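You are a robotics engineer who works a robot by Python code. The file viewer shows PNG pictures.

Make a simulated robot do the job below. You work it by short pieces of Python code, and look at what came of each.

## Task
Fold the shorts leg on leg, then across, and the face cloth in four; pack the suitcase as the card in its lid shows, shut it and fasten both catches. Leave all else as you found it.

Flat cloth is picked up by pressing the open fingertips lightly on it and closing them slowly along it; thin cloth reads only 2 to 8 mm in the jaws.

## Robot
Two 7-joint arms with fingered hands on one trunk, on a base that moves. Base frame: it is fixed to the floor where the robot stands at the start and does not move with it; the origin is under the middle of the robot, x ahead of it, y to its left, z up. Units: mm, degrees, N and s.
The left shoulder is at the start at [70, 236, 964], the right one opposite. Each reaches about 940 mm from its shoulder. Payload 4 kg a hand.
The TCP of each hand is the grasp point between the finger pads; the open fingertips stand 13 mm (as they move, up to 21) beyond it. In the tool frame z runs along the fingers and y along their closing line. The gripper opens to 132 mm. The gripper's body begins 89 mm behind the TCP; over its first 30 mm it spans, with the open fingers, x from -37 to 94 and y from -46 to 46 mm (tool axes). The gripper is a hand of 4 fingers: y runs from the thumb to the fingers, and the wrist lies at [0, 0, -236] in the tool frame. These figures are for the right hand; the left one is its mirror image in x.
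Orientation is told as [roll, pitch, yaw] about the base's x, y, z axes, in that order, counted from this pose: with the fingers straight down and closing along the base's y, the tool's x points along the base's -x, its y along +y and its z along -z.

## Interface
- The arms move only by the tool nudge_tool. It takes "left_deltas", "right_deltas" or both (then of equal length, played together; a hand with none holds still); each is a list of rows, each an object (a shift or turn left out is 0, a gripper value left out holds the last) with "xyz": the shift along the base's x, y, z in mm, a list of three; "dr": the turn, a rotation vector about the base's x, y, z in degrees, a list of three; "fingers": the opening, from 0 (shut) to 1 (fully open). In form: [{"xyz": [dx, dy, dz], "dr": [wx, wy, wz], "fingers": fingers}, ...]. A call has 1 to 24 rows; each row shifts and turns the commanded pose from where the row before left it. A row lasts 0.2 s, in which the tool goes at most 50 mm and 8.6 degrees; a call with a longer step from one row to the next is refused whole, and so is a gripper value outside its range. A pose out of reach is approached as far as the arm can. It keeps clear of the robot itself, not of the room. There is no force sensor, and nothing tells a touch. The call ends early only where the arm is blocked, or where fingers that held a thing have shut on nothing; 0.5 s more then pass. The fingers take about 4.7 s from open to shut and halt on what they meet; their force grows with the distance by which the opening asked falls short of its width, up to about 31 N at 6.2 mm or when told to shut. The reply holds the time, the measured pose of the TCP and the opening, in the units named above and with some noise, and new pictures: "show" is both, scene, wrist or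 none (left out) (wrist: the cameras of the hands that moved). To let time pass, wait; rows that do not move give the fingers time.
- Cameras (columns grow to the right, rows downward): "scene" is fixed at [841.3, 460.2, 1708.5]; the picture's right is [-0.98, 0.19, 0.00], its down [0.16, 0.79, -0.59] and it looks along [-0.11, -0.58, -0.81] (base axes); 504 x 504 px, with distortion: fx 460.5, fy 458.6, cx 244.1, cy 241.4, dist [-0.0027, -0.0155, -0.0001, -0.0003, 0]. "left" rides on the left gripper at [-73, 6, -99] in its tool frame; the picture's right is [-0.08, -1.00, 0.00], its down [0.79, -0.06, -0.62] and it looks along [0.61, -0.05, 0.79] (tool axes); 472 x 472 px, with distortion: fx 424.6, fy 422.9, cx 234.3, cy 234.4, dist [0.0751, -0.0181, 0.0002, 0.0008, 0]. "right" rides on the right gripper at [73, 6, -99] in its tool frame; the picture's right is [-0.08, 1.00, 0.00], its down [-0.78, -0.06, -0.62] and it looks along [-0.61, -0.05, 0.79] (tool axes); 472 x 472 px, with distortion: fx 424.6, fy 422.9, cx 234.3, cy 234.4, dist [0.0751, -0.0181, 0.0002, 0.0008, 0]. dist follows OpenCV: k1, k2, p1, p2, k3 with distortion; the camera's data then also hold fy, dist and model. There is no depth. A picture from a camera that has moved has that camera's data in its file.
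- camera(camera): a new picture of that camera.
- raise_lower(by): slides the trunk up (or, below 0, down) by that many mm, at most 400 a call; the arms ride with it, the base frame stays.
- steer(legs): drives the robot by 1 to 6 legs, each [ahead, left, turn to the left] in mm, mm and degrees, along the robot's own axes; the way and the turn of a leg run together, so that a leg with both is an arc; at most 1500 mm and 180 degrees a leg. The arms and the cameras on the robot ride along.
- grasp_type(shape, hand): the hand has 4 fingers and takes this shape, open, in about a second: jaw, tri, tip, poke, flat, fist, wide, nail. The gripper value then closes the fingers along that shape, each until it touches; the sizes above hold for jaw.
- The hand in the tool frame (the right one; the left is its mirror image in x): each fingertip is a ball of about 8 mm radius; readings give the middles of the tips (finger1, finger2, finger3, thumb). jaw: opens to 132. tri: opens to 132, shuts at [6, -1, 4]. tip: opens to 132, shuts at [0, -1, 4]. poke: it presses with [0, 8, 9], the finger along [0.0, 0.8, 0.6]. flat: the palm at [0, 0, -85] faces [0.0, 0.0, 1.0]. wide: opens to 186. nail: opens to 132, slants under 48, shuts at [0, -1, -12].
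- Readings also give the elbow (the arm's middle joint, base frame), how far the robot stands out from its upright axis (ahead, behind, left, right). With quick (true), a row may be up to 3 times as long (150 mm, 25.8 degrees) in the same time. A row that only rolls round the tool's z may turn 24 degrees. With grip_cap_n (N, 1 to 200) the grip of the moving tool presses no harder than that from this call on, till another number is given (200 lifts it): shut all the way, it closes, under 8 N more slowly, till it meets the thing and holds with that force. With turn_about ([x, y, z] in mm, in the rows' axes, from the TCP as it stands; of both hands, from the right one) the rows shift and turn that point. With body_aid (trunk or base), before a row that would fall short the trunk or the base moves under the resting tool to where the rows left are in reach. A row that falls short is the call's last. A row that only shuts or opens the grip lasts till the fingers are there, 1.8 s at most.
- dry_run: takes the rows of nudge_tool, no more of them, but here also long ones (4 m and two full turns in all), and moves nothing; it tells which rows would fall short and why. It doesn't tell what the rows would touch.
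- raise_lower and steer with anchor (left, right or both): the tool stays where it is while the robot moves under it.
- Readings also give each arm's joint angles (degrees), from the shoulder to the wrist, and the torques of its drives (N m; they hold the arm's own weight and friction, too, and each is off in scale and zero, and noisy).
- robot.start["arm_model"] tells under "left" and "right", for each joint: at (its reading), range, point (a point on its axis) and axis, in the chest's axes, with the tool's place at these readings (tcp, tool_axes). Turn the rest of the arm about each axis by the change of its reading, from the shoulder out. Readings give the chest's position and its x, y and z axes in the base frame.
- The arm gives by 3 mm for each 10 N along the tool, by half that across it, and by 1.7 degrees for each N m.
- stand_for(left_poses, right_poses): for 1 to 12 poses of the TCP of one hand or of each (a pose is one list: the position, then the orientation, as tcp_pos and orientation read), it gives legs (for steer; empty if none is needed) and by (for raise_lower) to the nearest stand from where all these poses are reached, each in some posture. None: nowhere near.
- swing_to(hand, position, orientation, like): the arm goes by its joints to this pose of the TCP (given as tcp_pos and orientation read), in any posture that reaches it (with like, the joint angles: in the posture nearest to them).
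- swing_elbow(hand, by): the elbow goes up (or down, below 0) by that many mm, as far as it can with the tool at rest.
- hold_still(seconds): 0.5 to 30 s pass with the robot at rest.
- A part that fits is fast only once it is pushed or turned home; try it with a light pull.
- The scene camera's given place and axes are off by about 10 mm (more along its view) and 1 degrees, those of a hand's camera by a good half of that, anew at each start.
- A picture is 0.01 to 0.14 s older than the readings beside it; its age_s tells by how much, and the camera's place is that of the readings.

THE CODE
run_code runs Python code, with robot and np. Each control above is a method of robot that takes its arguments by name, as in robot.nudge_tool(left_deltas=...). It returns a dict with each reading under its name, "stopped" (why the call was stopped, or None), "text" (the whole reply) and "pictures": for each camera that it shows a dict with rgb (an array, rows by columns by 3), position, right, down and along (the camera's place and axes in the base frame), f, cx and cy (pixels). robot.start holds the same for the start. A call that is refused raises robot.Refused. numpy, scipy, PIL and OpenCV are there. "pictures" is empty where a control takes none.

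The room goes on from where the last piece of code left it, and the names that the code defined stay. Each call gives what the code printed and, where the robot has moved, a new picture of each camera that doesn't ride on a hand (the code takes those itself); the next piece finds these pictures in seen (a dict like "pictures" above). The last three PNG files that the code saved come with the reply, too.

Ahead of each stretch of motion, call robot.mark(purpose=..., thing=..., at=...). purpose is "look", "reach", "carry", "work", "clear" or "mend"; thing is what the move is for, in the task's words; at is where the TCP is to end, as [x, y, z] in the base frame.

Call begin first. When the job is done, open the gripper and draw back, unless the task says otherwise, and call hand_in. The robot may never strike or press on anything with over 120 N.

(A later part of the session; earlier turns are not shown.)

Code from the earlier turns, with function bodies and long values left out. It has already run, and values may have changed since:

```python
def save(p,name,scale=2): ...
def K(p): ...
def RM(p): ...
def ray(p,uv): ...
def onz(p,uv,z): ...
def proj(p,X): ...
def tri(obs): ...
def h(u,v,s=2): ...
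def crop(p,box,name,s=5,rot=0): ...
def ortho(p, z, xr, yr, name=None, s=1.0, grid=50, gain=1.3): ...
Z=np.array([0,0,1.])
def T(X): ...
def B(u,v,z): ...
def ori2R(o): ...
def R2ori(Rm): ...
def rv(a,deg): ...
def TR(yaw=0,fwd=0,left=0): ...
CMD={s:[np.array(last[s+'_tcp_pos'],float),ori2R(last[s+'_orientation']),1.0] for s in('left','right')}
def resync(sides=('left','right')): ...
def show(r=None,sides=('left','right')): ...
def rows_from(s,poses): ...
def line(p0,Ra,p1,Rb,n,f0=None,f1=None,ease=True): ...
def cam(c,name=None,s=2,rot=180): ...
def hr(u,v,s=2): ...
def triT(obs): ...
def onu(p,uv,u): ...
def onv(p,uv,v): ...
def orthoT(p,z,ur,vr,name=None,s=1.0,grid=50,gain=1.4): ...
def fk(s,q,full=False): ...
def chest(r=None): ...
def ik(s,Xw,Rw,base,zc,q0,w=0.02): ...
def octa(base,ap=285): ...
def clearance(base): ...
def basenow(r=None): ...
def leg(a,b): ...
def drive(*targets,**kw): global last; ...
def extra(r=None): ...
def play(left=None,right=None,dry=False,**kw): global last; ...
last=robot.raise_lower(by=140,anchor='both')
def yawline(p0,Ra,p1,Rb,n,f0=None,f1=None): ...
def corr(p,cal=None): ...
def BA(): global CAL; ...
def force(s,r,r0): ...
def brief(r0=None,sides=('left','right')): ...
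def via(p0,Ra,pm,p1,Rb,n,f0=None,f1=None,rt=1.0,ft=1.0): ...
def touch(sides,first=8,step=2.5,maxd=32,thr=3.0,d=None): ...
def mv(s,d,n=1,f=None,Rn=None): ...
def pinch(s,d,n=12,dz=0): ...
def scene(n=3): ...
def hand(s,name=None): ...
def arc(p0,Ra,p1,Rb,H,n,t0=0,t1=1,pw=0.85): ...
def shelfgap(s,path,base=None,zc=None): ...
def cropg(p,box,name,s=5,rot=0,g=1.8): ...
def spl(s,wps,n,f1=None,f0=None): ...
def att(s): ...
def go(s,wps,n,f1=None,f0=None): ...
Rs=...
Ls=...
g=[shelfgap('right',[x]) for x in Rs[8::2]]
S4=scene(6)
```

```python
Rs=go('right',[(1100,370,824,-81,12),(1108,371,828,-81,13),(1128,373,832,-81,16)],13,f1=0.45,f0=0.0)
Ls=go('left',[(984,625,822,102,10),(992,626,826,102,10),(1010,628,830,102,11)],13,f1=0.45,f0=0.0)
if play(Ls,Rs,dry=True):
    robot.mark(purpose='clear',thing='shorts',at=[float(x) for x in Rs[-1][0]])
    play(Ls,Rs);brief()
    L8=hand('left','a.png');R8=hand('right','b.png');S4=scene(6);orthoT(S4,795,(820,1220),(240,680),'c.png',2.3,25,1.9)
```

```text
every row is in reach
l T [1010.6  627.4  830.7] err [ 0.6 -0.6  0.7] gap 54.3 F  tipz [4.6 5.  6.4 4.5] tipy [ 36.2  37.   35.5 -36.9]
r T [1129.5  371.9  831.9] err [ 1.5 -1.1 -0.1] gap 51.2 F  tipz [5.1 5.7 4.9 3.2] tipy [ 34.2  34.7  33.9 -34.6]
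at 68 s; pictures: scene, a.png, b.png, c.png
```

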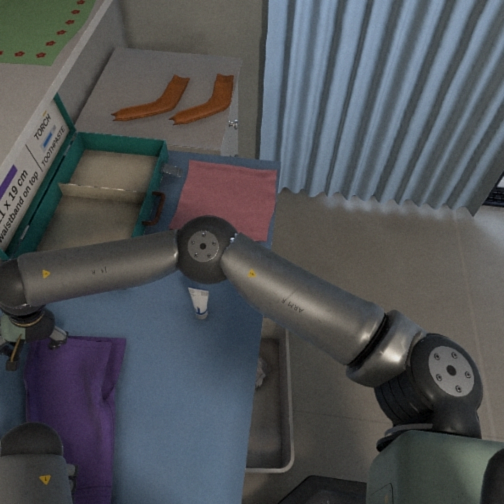

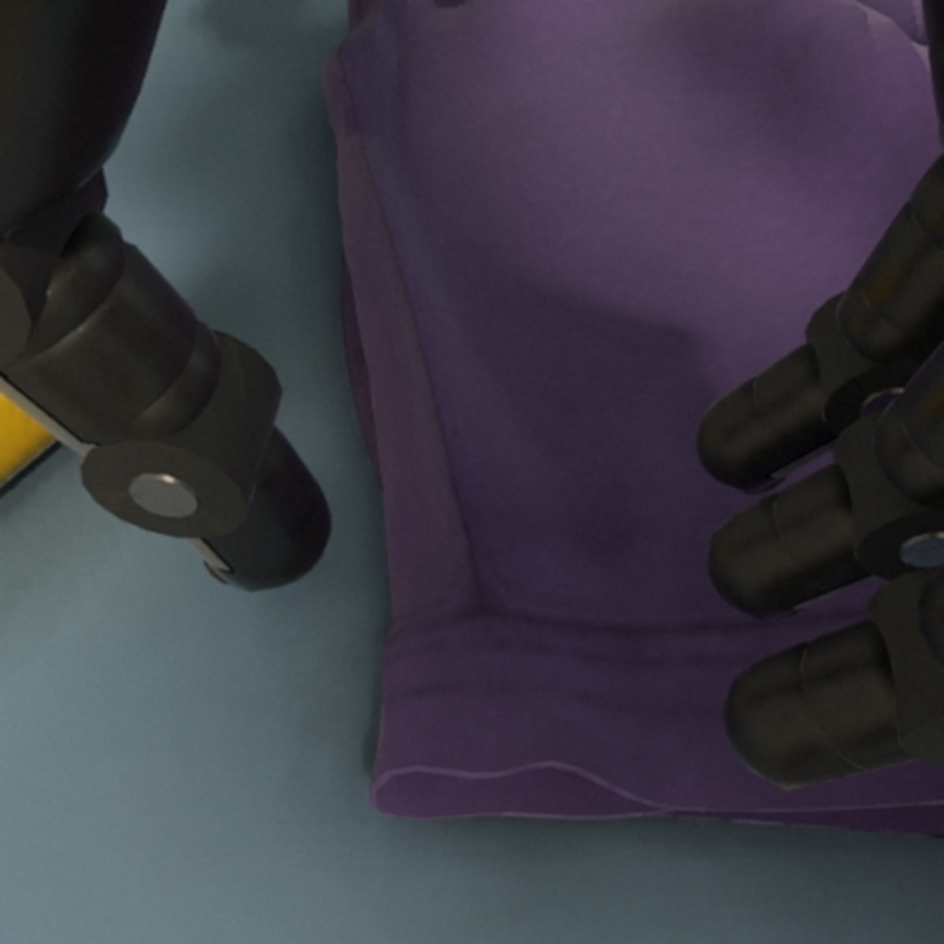

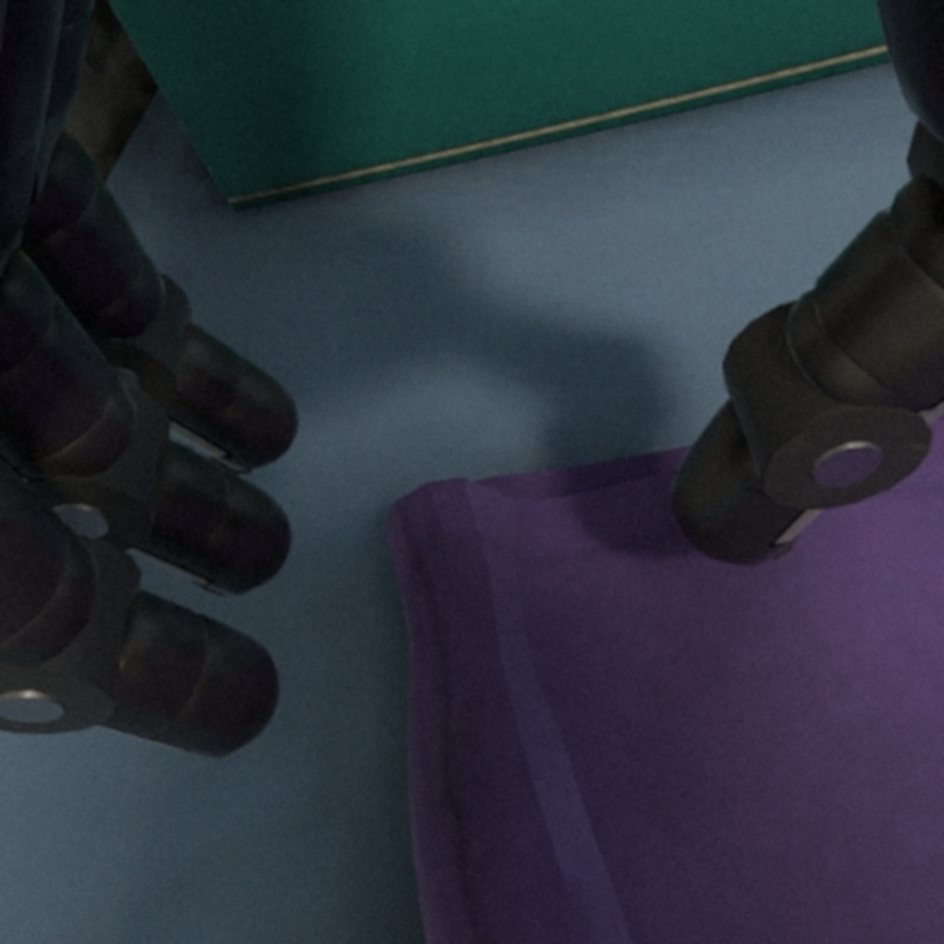

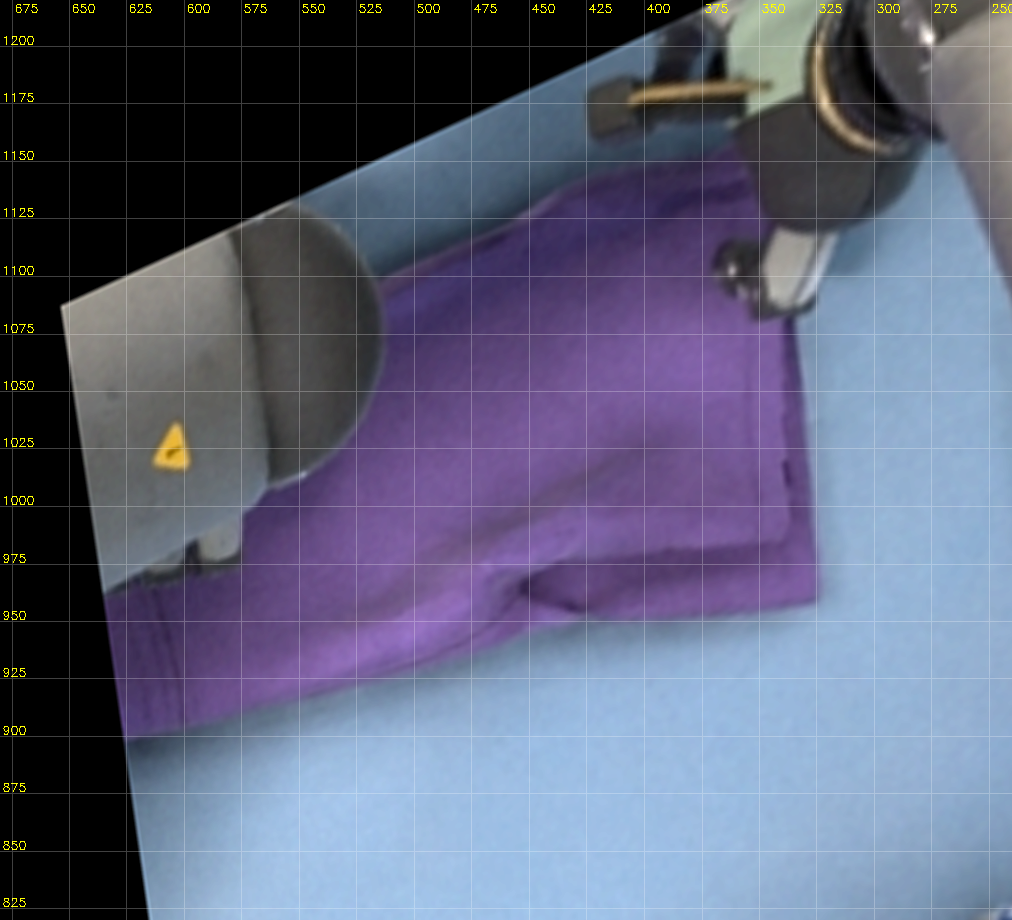

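```python
Ls=go('left',[(995,640,875,104,9),(900,745,925,115,5),(800,820,930,125,2)],20,f1=0.4)
Rs=go('right',[(1115,385,875,-76,15),(1040,500,915,-40,8),(960,625,880,7,0)],20,f1=0.42)
g=[shelfgap('right',[x]) for x in Rs[0:12:2]];print(g,min(round(np.linalg.norm(a[0]-b[0])) for a,b in zip(Ls,Rs)))
if min(g)>5 and play(Ls,Rs,dry=True):
    robot.mark(purpose='reach',thing='shorts waistband',at=[float(x) for x in Rs[-1][0]])
    play(Ls,Rs);show()
    L9=hand('left','a.png');R9=hand('right','b.png');S5=scene(6);orthoT(S5,797,(820,1220),(240,680),'c.png',2.3,25,1.9)
```

```text
[67, 39, 23, 22, 46, 78] 252
every row is in reach
t 72.8 stopped None base [567.2, 539.1, -18.0] chest z 1103.5
  left T [800.5 820.5 930.7] err [0.5 0.5 0.7] 0.4 gap 53.5 q [131.3, 31.8, -112.0, 123.8, -71.5, 27.4, 34.9] elbow [ 680.  1085.8 1299.9]
     tau [14.54, -1.46, 6.87, -3.72, 0.07, -0.06, 0.01] tips [[-22.9, 34.4, 5.9], [0.3, 35.3, 5.1], [22.9, 35.2, 5.9], [-0.2, -36.9, 4.5]]
  right T [960.5 624.8 881. ] err [ 0.5 -0.2  1. ] 0.2 gap 56.6 q [120.2, 9.5, -123.8, 82.0, -65.7, 33.2, 63.9] elbow [ 747.7  424.8 1262.8]
     tau [21.05, 2.01, 6.41, -3.96, -0.04, 0.06, -0.1] tips [[22.0, 36.8, 5.0], [-0.3, 36.2, 5.1], [-22.4, 35.4, 5.0], [0.3, -37.8, 4.7]]
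at 73 s; pictures: scene, a.png, b.png, c.png
```

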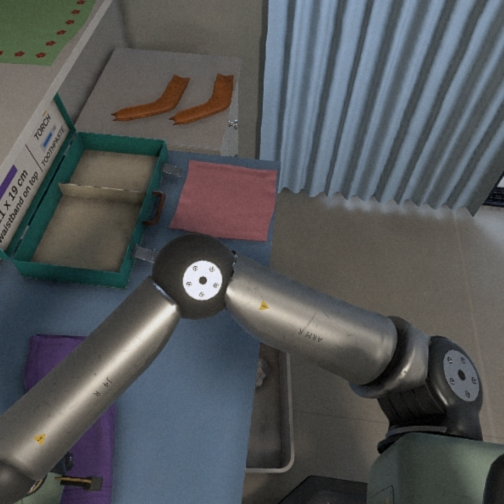

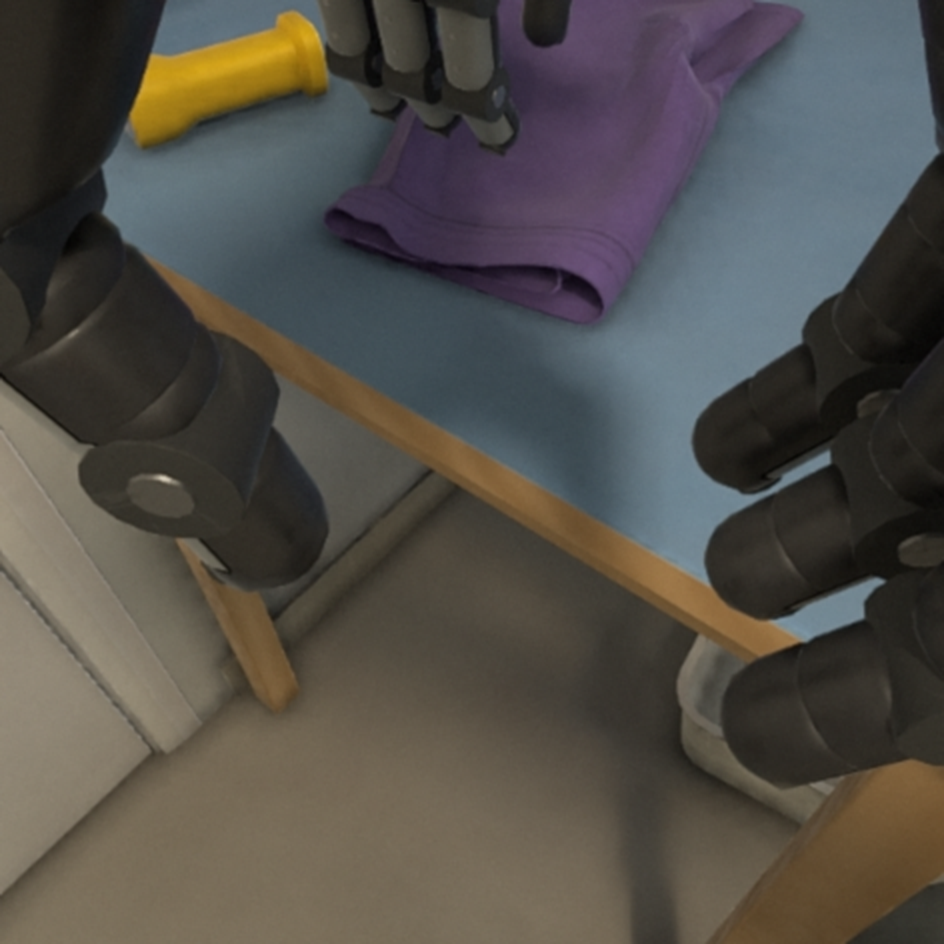

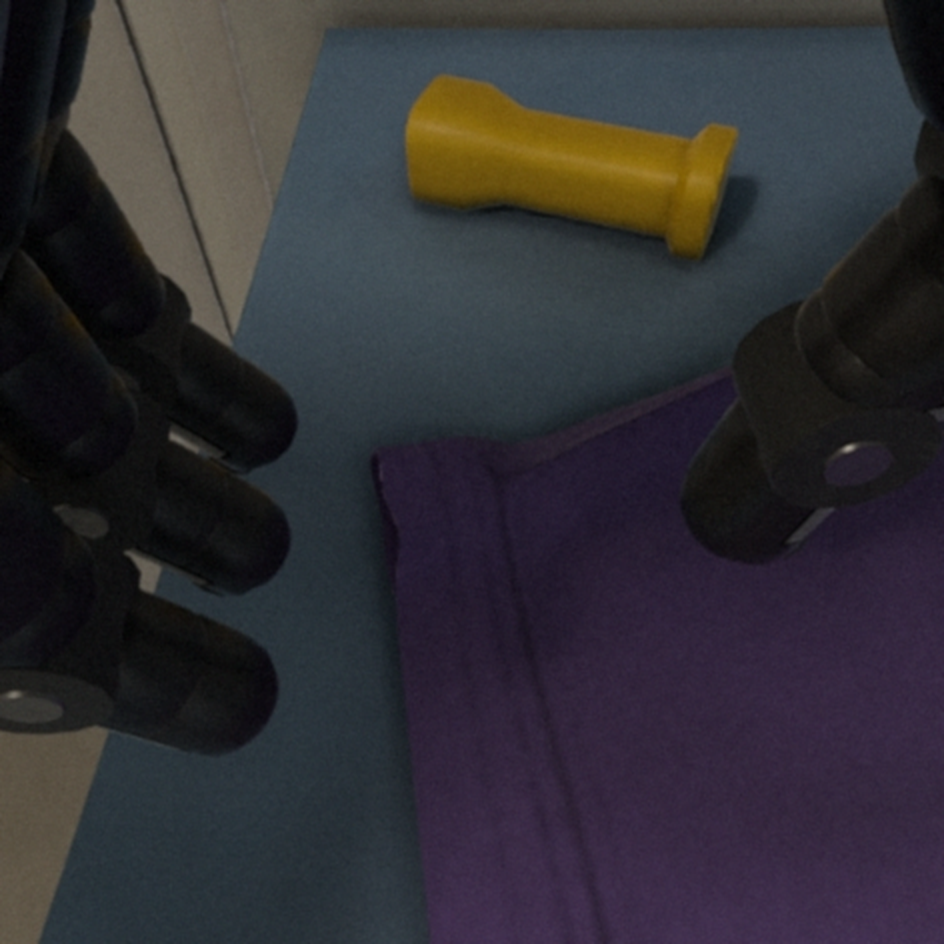

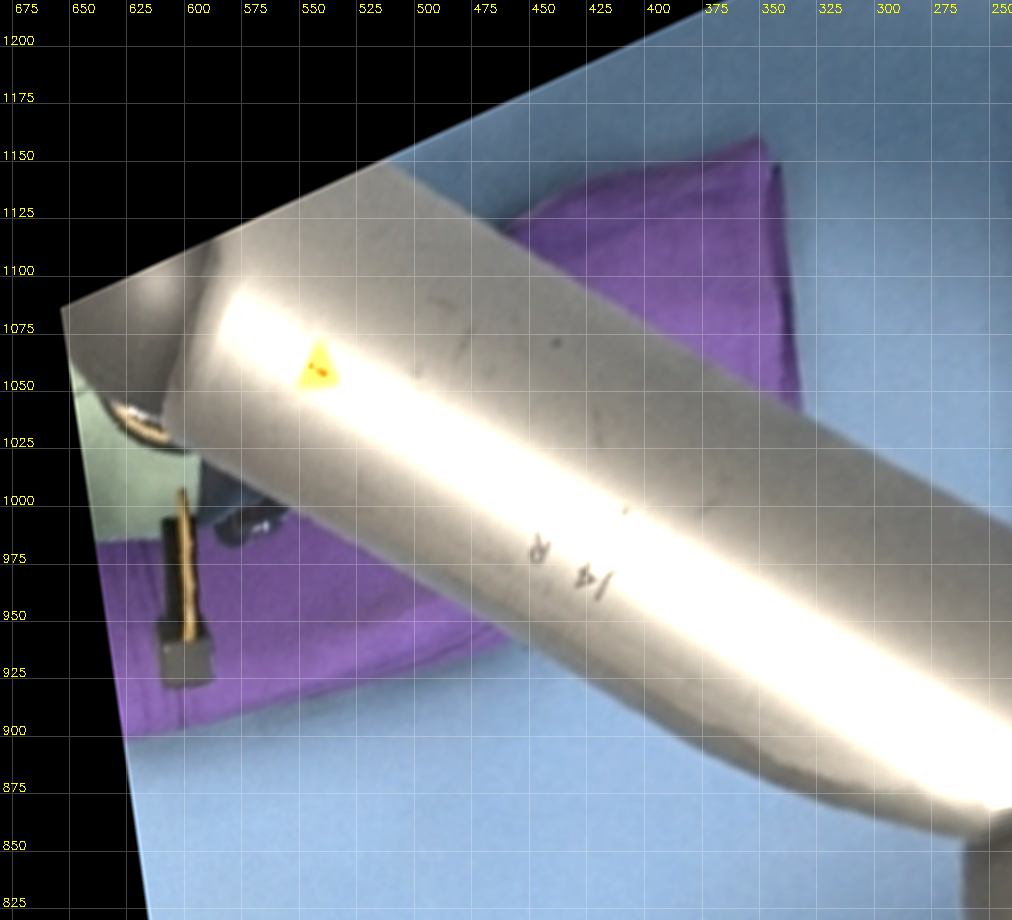

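```python
cL=corr(L9);cR=corr(R9)
print('corner',triT([(cL,hr(327,217)),(cR,hr(374,460))]))
for uv in [(330,232),(450,282),(585,323),(603,305),(560,268),(803,13)]: print('L',uv,T(onz(cL,hr(*uv),786)))
for uv in [(396,570),(408,740),(428,940)]: print('R',uv,T(onz(cR,hr(*uv),790)))
print('torch head',triT([(cL,hr(140,108)),(cR,hr(415,145))]),'tail',triT([(cL,hr(312,55)),(cR,hr(712,192))]))
orthoT(cR,803,(1060,1240),(490,700),'a.png',4,25,1.8)
orthoT(cL,788,(860,1220),(480,720),'b.png',3,25,1.6)
```

```text
corner (array([1036.3,  659.2,  794.8]), [0.3, 0.3])
L (330, 232) [1036.7  658.6  786. ]
L (450, 282) [967.4 652.  786. ]
L (585, 323) [904.3 638.  786. ]
L (603, 305) [905.  623.8 786. ]
L (560, 268) [934.7 614.2 786. ]
L (803, 13) [964.1 324.1 786. ]
R (396, 570) [1004.4  650.2  790. ]
R (408, 740) [960.4 642.8 790. ]
R (428, 940) [921.9 635.  790. ]
torch head (array([1172.6,  659.1,  804.2]), [2.0, 2.0]) tail (array([1157. ,  553.6,  796.8]), [1.7, 1.7])
at 73 s; pictures: a.png, b.png
```

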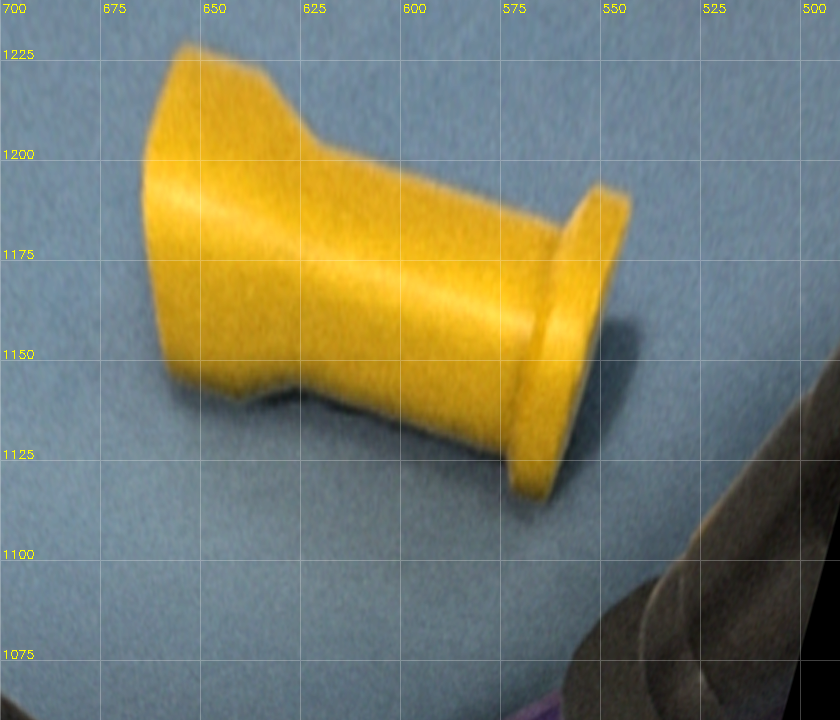

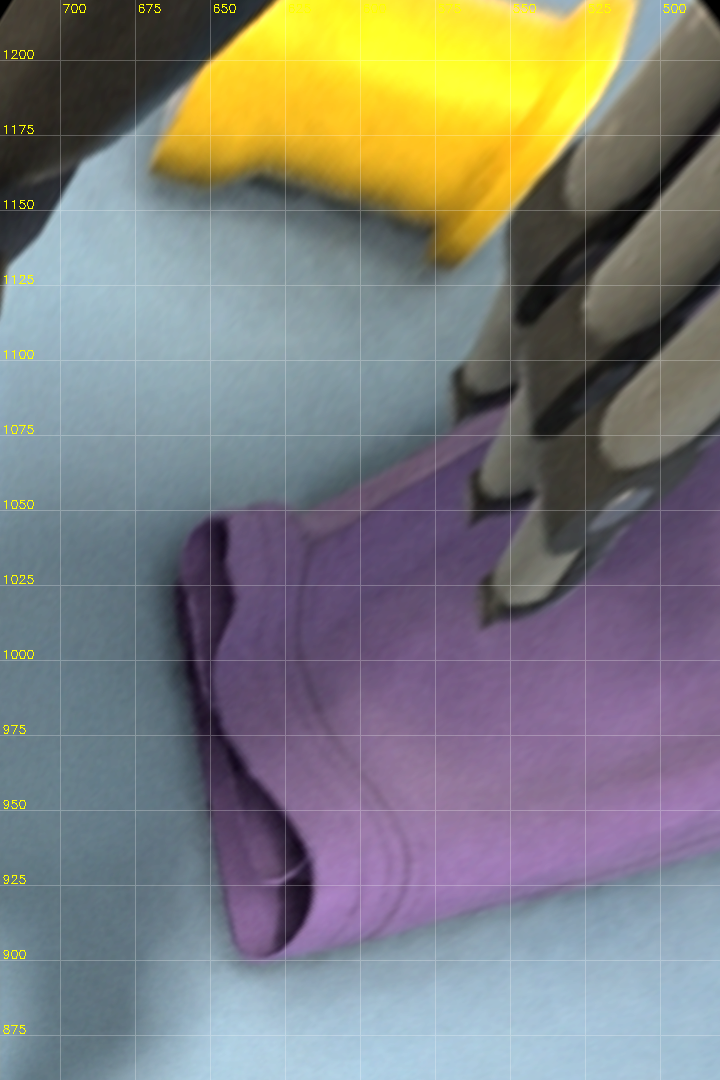

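```python
def feel(sides,step=2.5,maxd=20,lagthr=1.4,d=None):
    "small steps until the arm lags its aim; prints the torque estimate too"
    d=-Z if d is None else d
    r0=last;e0={s:(np.array(last[s+'_tcp_pos'])-CMD[s][0])@-d for s in sides};act=list(sides);tot=0
    while act and tot<maxd:
        tot+=step;play(**{s:[(CMD[s][0]+d*step,CMD[s][1],None)] for s in act})
        for s in list(act):
            F=force(s,last,r0);e=(np.array(last[s+'_tcp_pos'])-CMD[s][0])@-d-e0[s]
            print(s[0],'cmd',T(CMD[s][0]),'lag',round(e,1),'F',F)
            if e>lagthr: act.remove(s)
    return r0
Rs=go('right',[(969,626,840,9,0,-4),(970,626,804,9,0,-4)],7)
play(right=Rs);brief(sides=('right',))
ref=feel(('right',),step=2.5,maxd=14)
L9=hand('left');cropg(L9,(130,280,350,472),'a.png',4,180,1.6);R9=hand('right','b.png')
```

```text
r T [971.  624.6 803.9] err [ 1.  -1.4 -0.1] gap 56.6 F  tipz [5.  5.1 5.  4.7] tipy [ 36.8  36.2  35.4 -37.8]
r cmd [970.  626.  801.5] lag 0.9 F [-0.8 -0.8  1.5]
r cmd [970. 626. 799.] lag 0.9 F [-0.2 -0.1  1. ]
r cmd [970.  626.  796.5] lag 2.7 F [-0.7 -0.4  3.5]
at 76 s; pictures: scene, a.png, b.png
```

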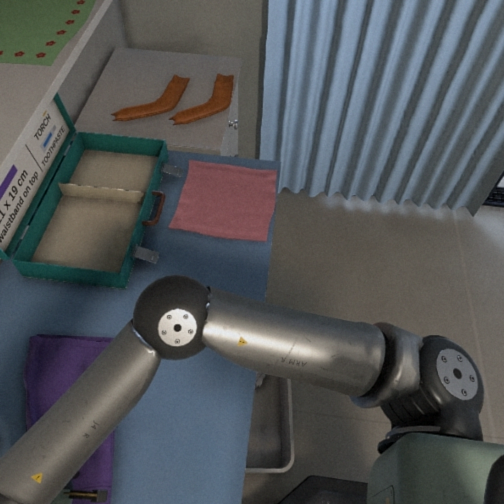

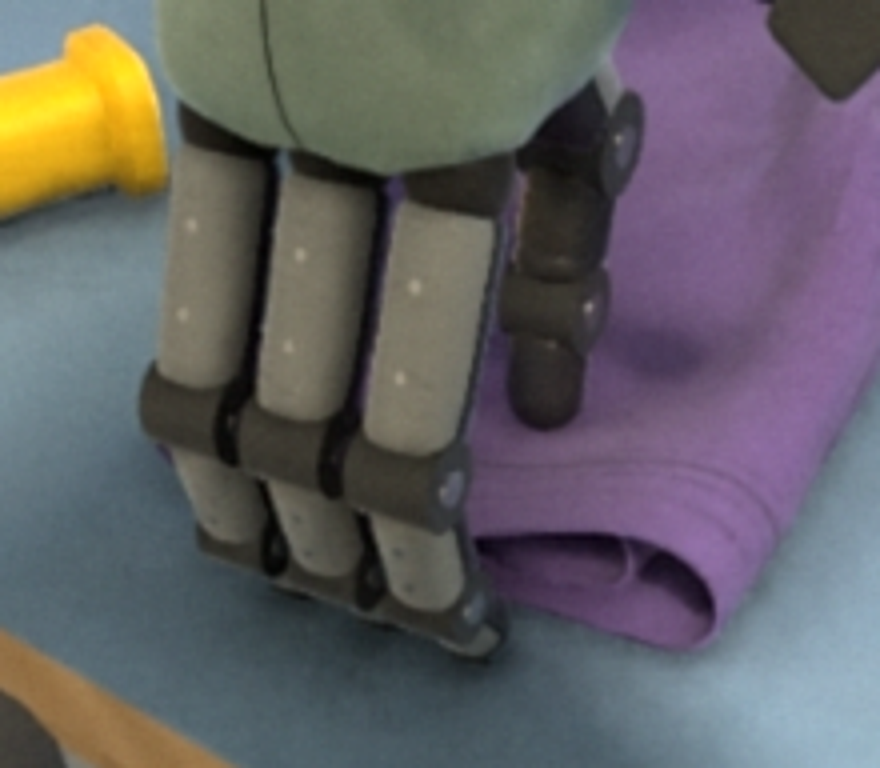

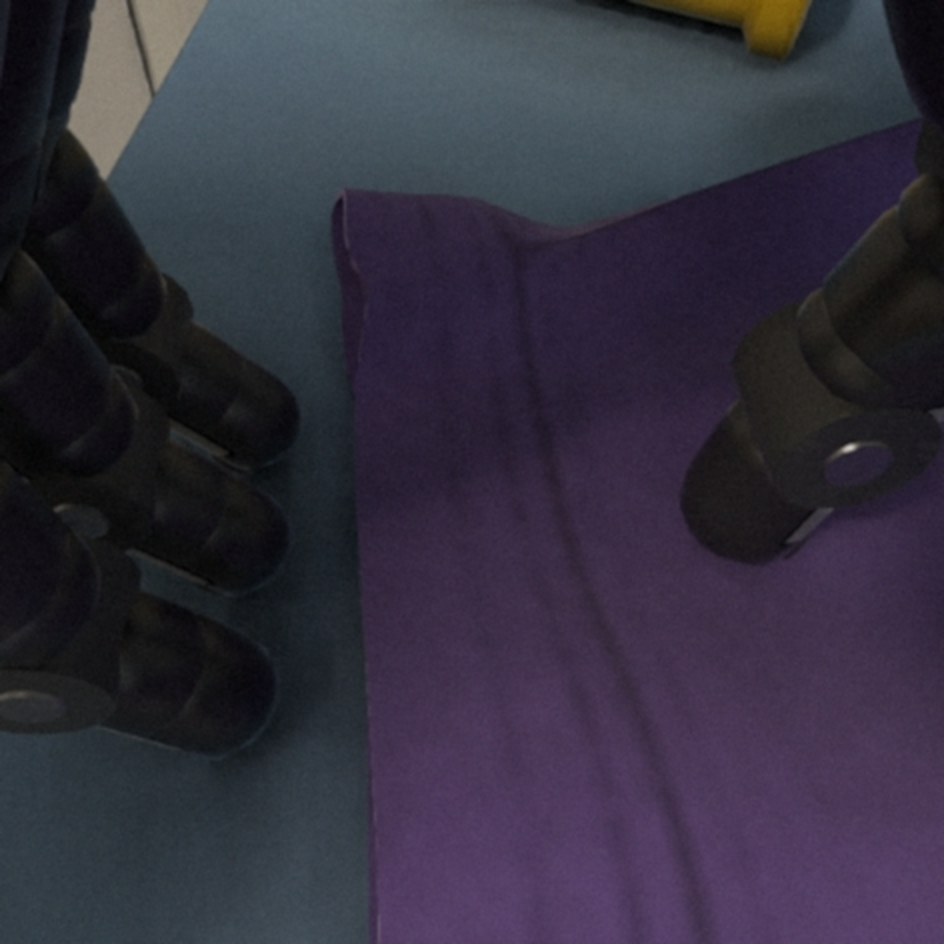

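```python
robot.mark(purpose='work',thing='shorts waistband',at=[float(x) for x in B(972,614,794)])
p,Rm,f=CMD['right']
Rs=line(p,Rm,p+B(0,0,-1.5),TR(9,0,-3),1)+line(p+B(0,0,-1.5),TR(9,0,-3),p+B(2,-12,-3),TR(9,0,-1),14,f,0.0,ease=False)
Rs+=[(Rs[-1][0],Rs[-1][1],0.0)]*2
play(right=Rs);brief(ref,('right',))
L9=hand('left');cropg(L9,(130,280,350,472),'a.png',4,180,1.6);R9=hand('right','b.png')
```

```text
r T [973.1 613.7 797. ] err [ 1.1 -0.3  3.5] gap 2.7 F [-0.7 -0.3  7.3] tipz [-0.1  6.6  0.4 -1.8] tipy [-3.8 16.8 -2.3  1.5]
at 80 s; pictures: scene, a.png, b.png
```

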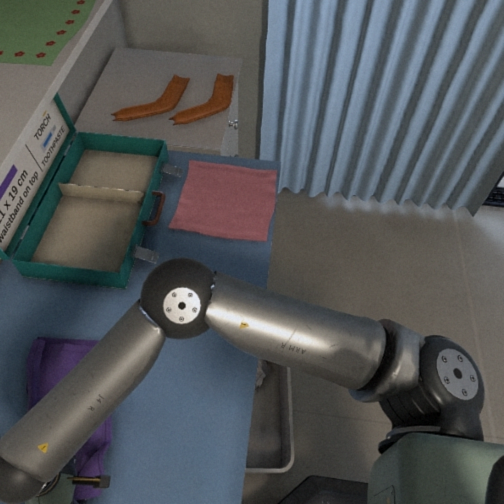

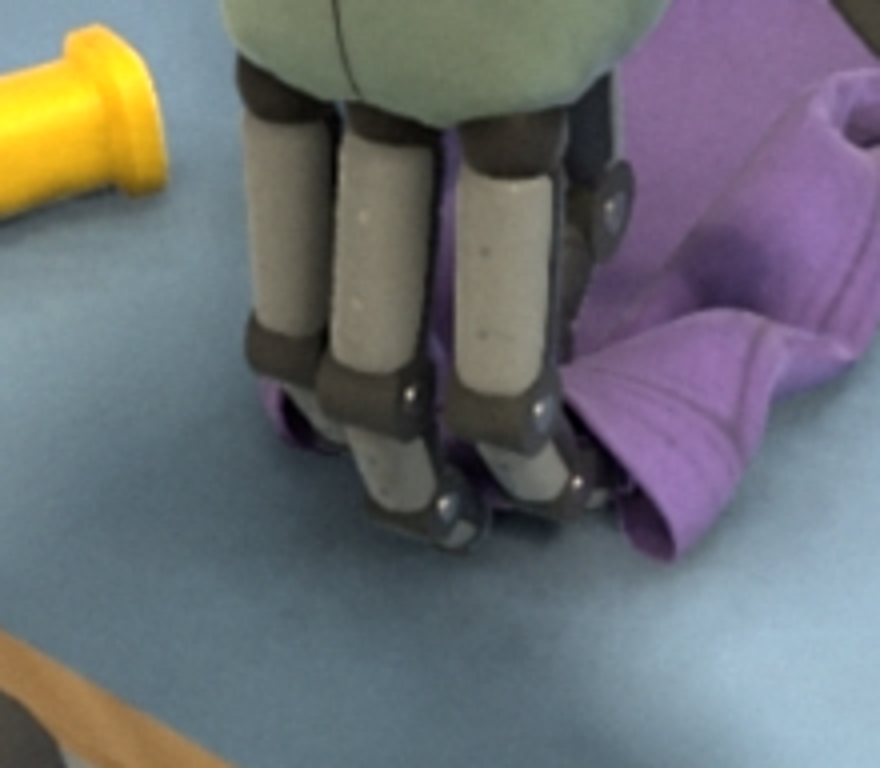

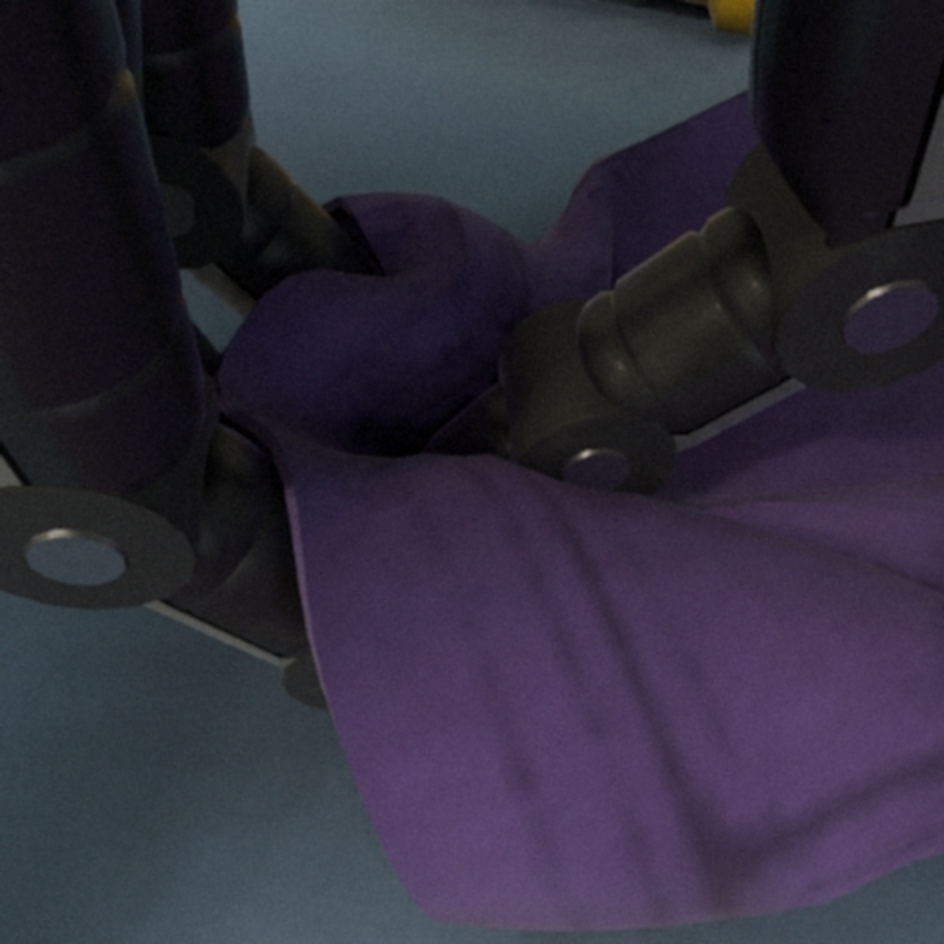

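```python
Rs=go('right',[(973,608,825,9,0,-3),(975,594,852,9,0,-4)],6)
play(right=Rs);brief(ref,('right',))
L9=hand('left');cropg(L9,(100,260,350,472),'a.png',4,180,1.7);R9=hand('right','b.png');S5=scene(6);orthoT(S5,797,(820,1220),(240,680),'c.png',2.3,25,1.9)
```

```text
r T [976.3 592.5 852.4] err [ 1.3 -1.5  0.4] gap 0.0 F [-0.5 -1.1  0.2] tipz [-0.2  8.  -2.6 -3.5] tipy [-6.1 18.2 -7.7  4.5]
at 82 s; pictures: scene, a.png, b.png, c.png
```

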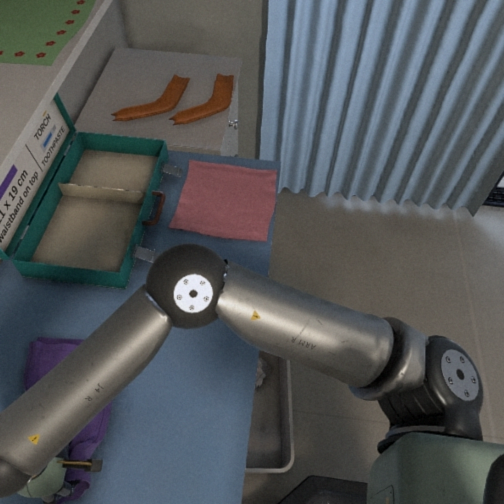

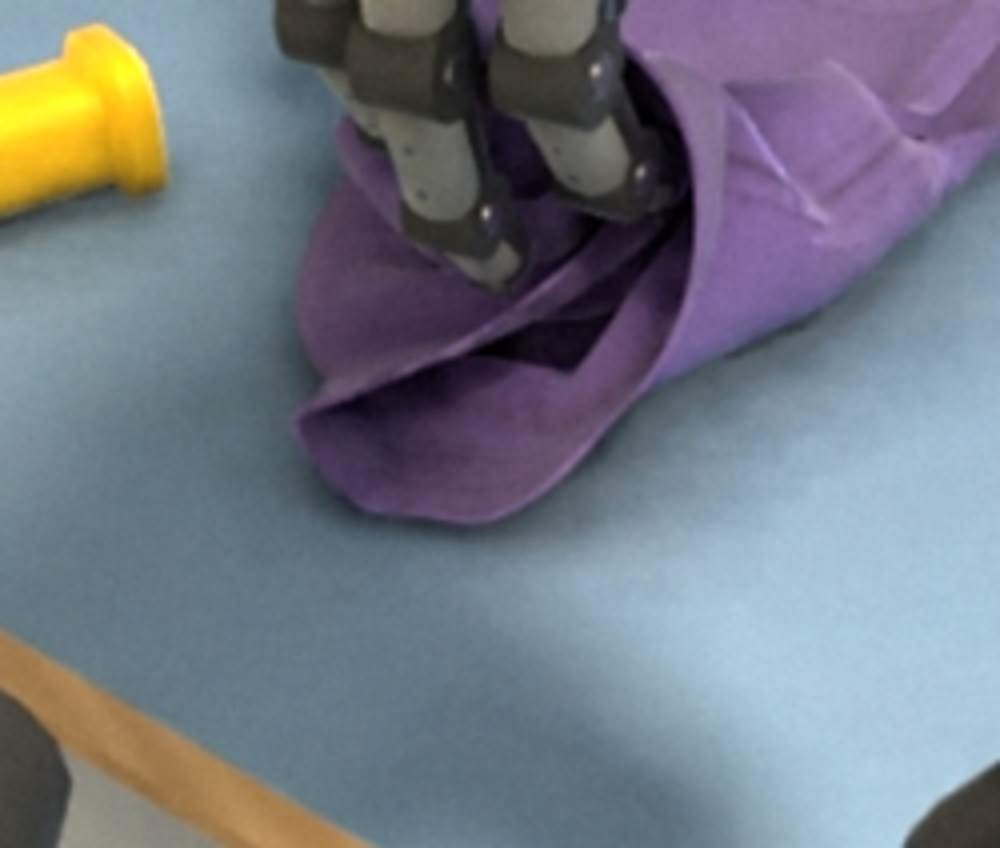

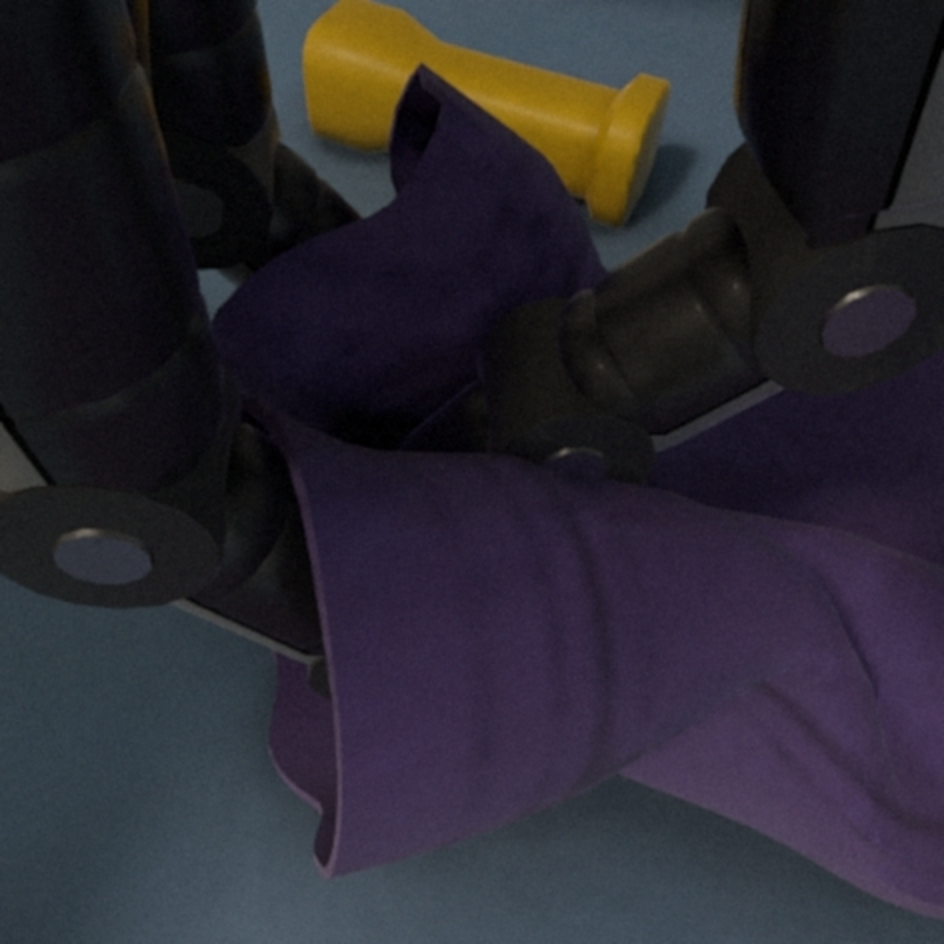

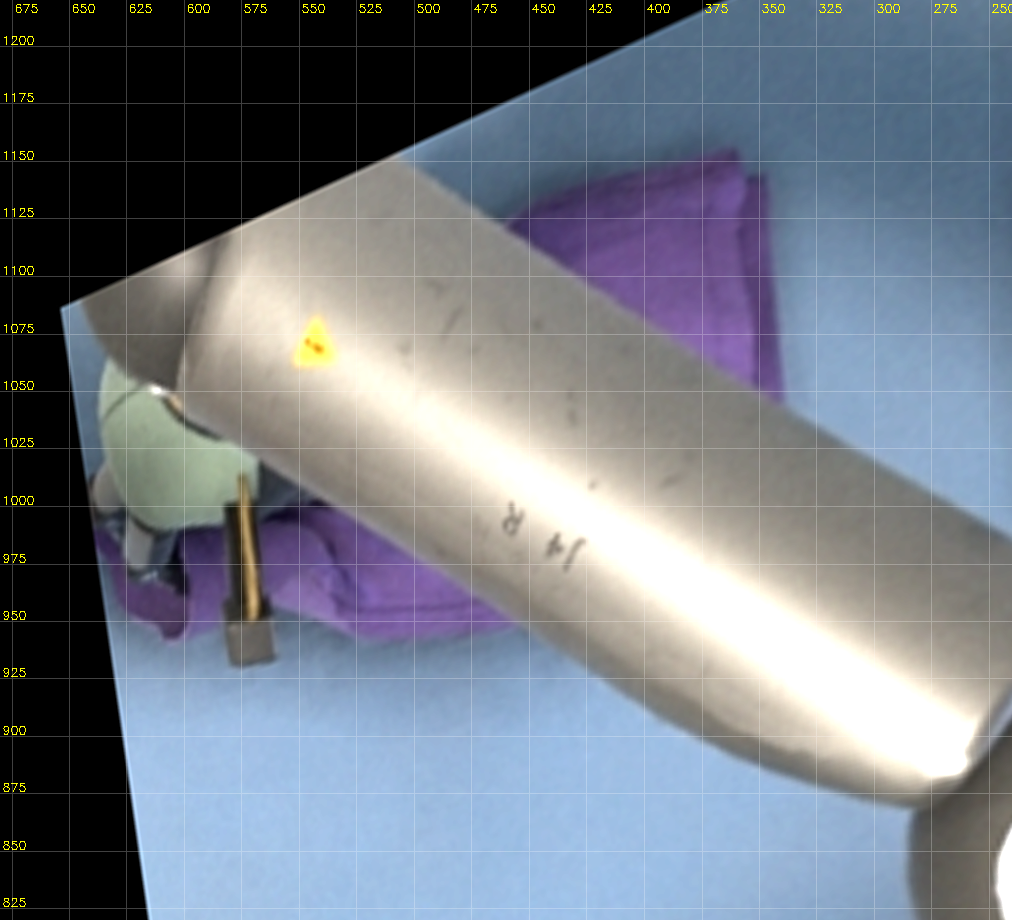

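```python
robot.mark(purpose='mend',thing='shorts waistband',at=[float(x) for x in B(971,616,835)])
Rs=go('right',[(974,606,830,9,0,-3),(972,616,806,9,0,-2)],6)
play(right=Rs)
Rs=go('right',[(970,626,808,9,0,-2),(970,626,816,9,0,-1),(971,618,840,9,0,0)],14,f1=0.44,f0=0.0)
for i,x in enumerate(Rs): Rs[i]=(x[0],x[1],min(0.44,0.44*(i+1)/10))
Rs=[(CMD['right'][0]+(Rs[0][0]-CMD['right'][0])*k/3,Rs[0][1],0.06*k) for k in (1,2)]+[(a,b,max(c,0.12)) for a,b,c in Rs]
play(right=Rs);brief(None,('right',))
L9=hand('left');cropg(L9,(60,260,350,472),'a.png',4,180,1.7);R9=hand('right','b.png')
```

```text
r T [972.6 616.8 841. ] err [ 1.6 -1.2  1. ] gap 56.1 F  tipz [5.8 5.8 5.6 4.3] tipy [ 37.3  36.4  37.  -37.2]
at 87 s; pictures: scene, a.png, b.png
```

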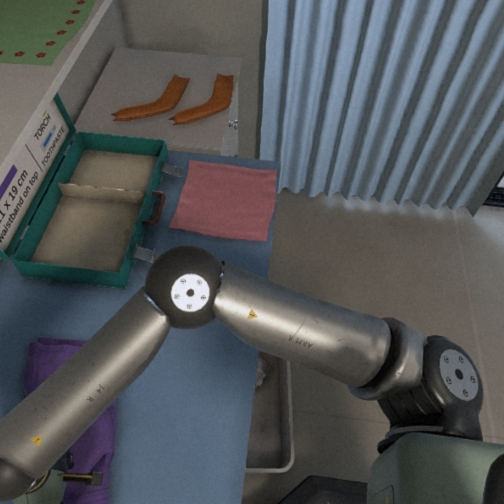

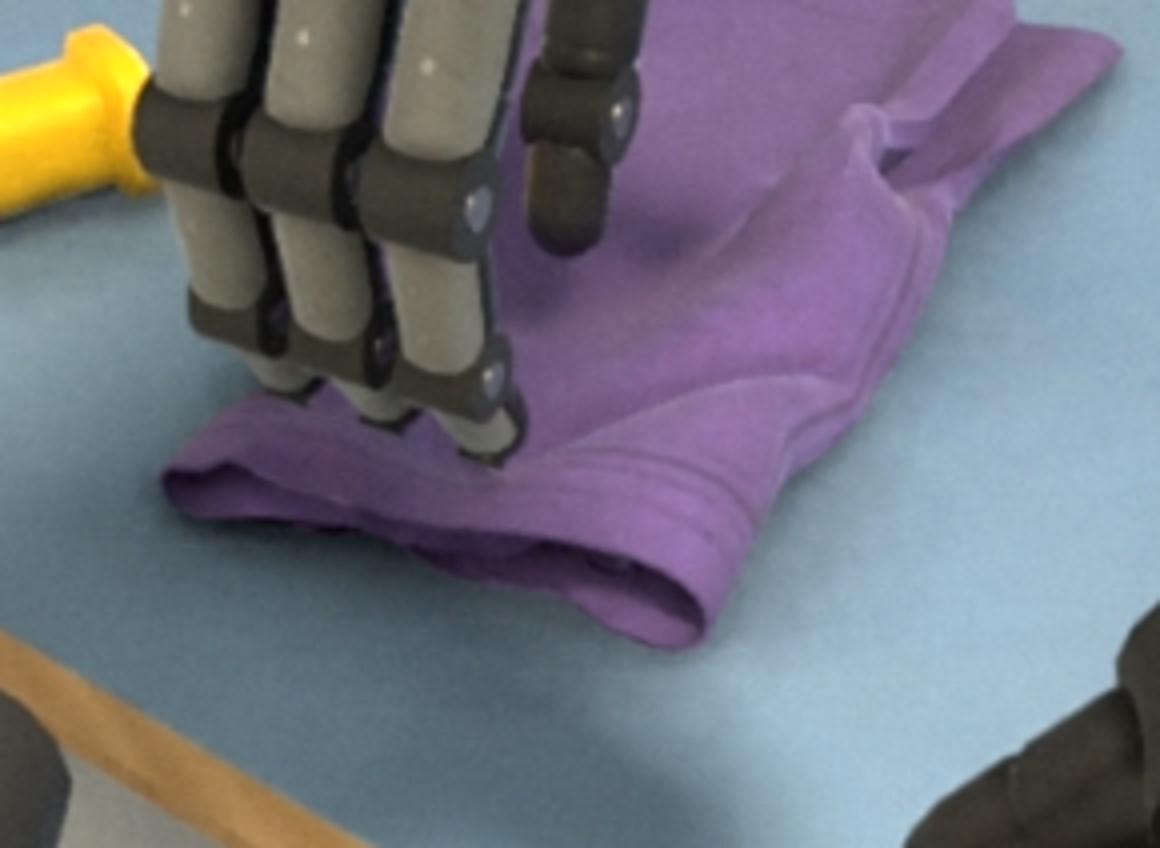

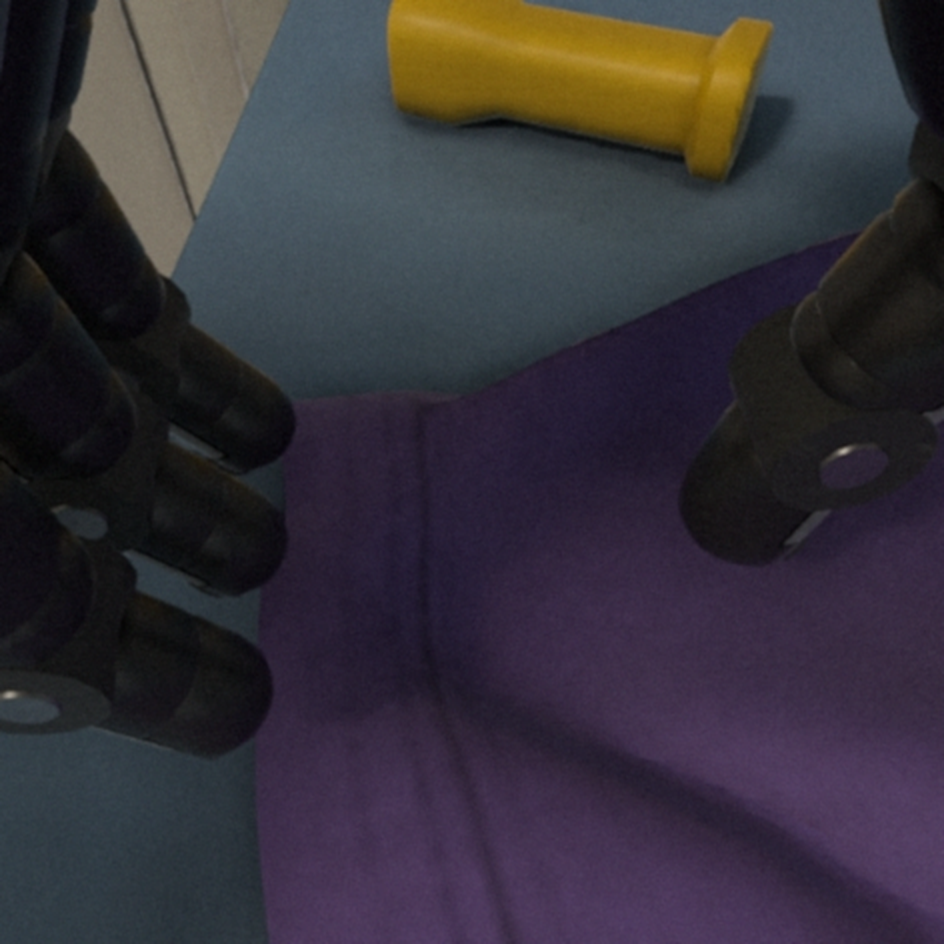

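```python
def handavg(s,n=4):
    ps=[robot.camera(camera=s)['pictures'][s] for _ in range(n)]
    p=dict(ps[0]);p['rgb']=np.mean([q['rgb'] for q in ps],0).astype(np.uint8);p['cam']=s[0];return corr(p)
cL=handavg('left',8)
orthoT(cL,787,(880,1070),(570,700),'a.png',6,10,2.2)
cropg(cL,(150,295,330,380),'b.png',7,180,2.6)
```

```text
at 87 s; pictures: a.png, b.png
```

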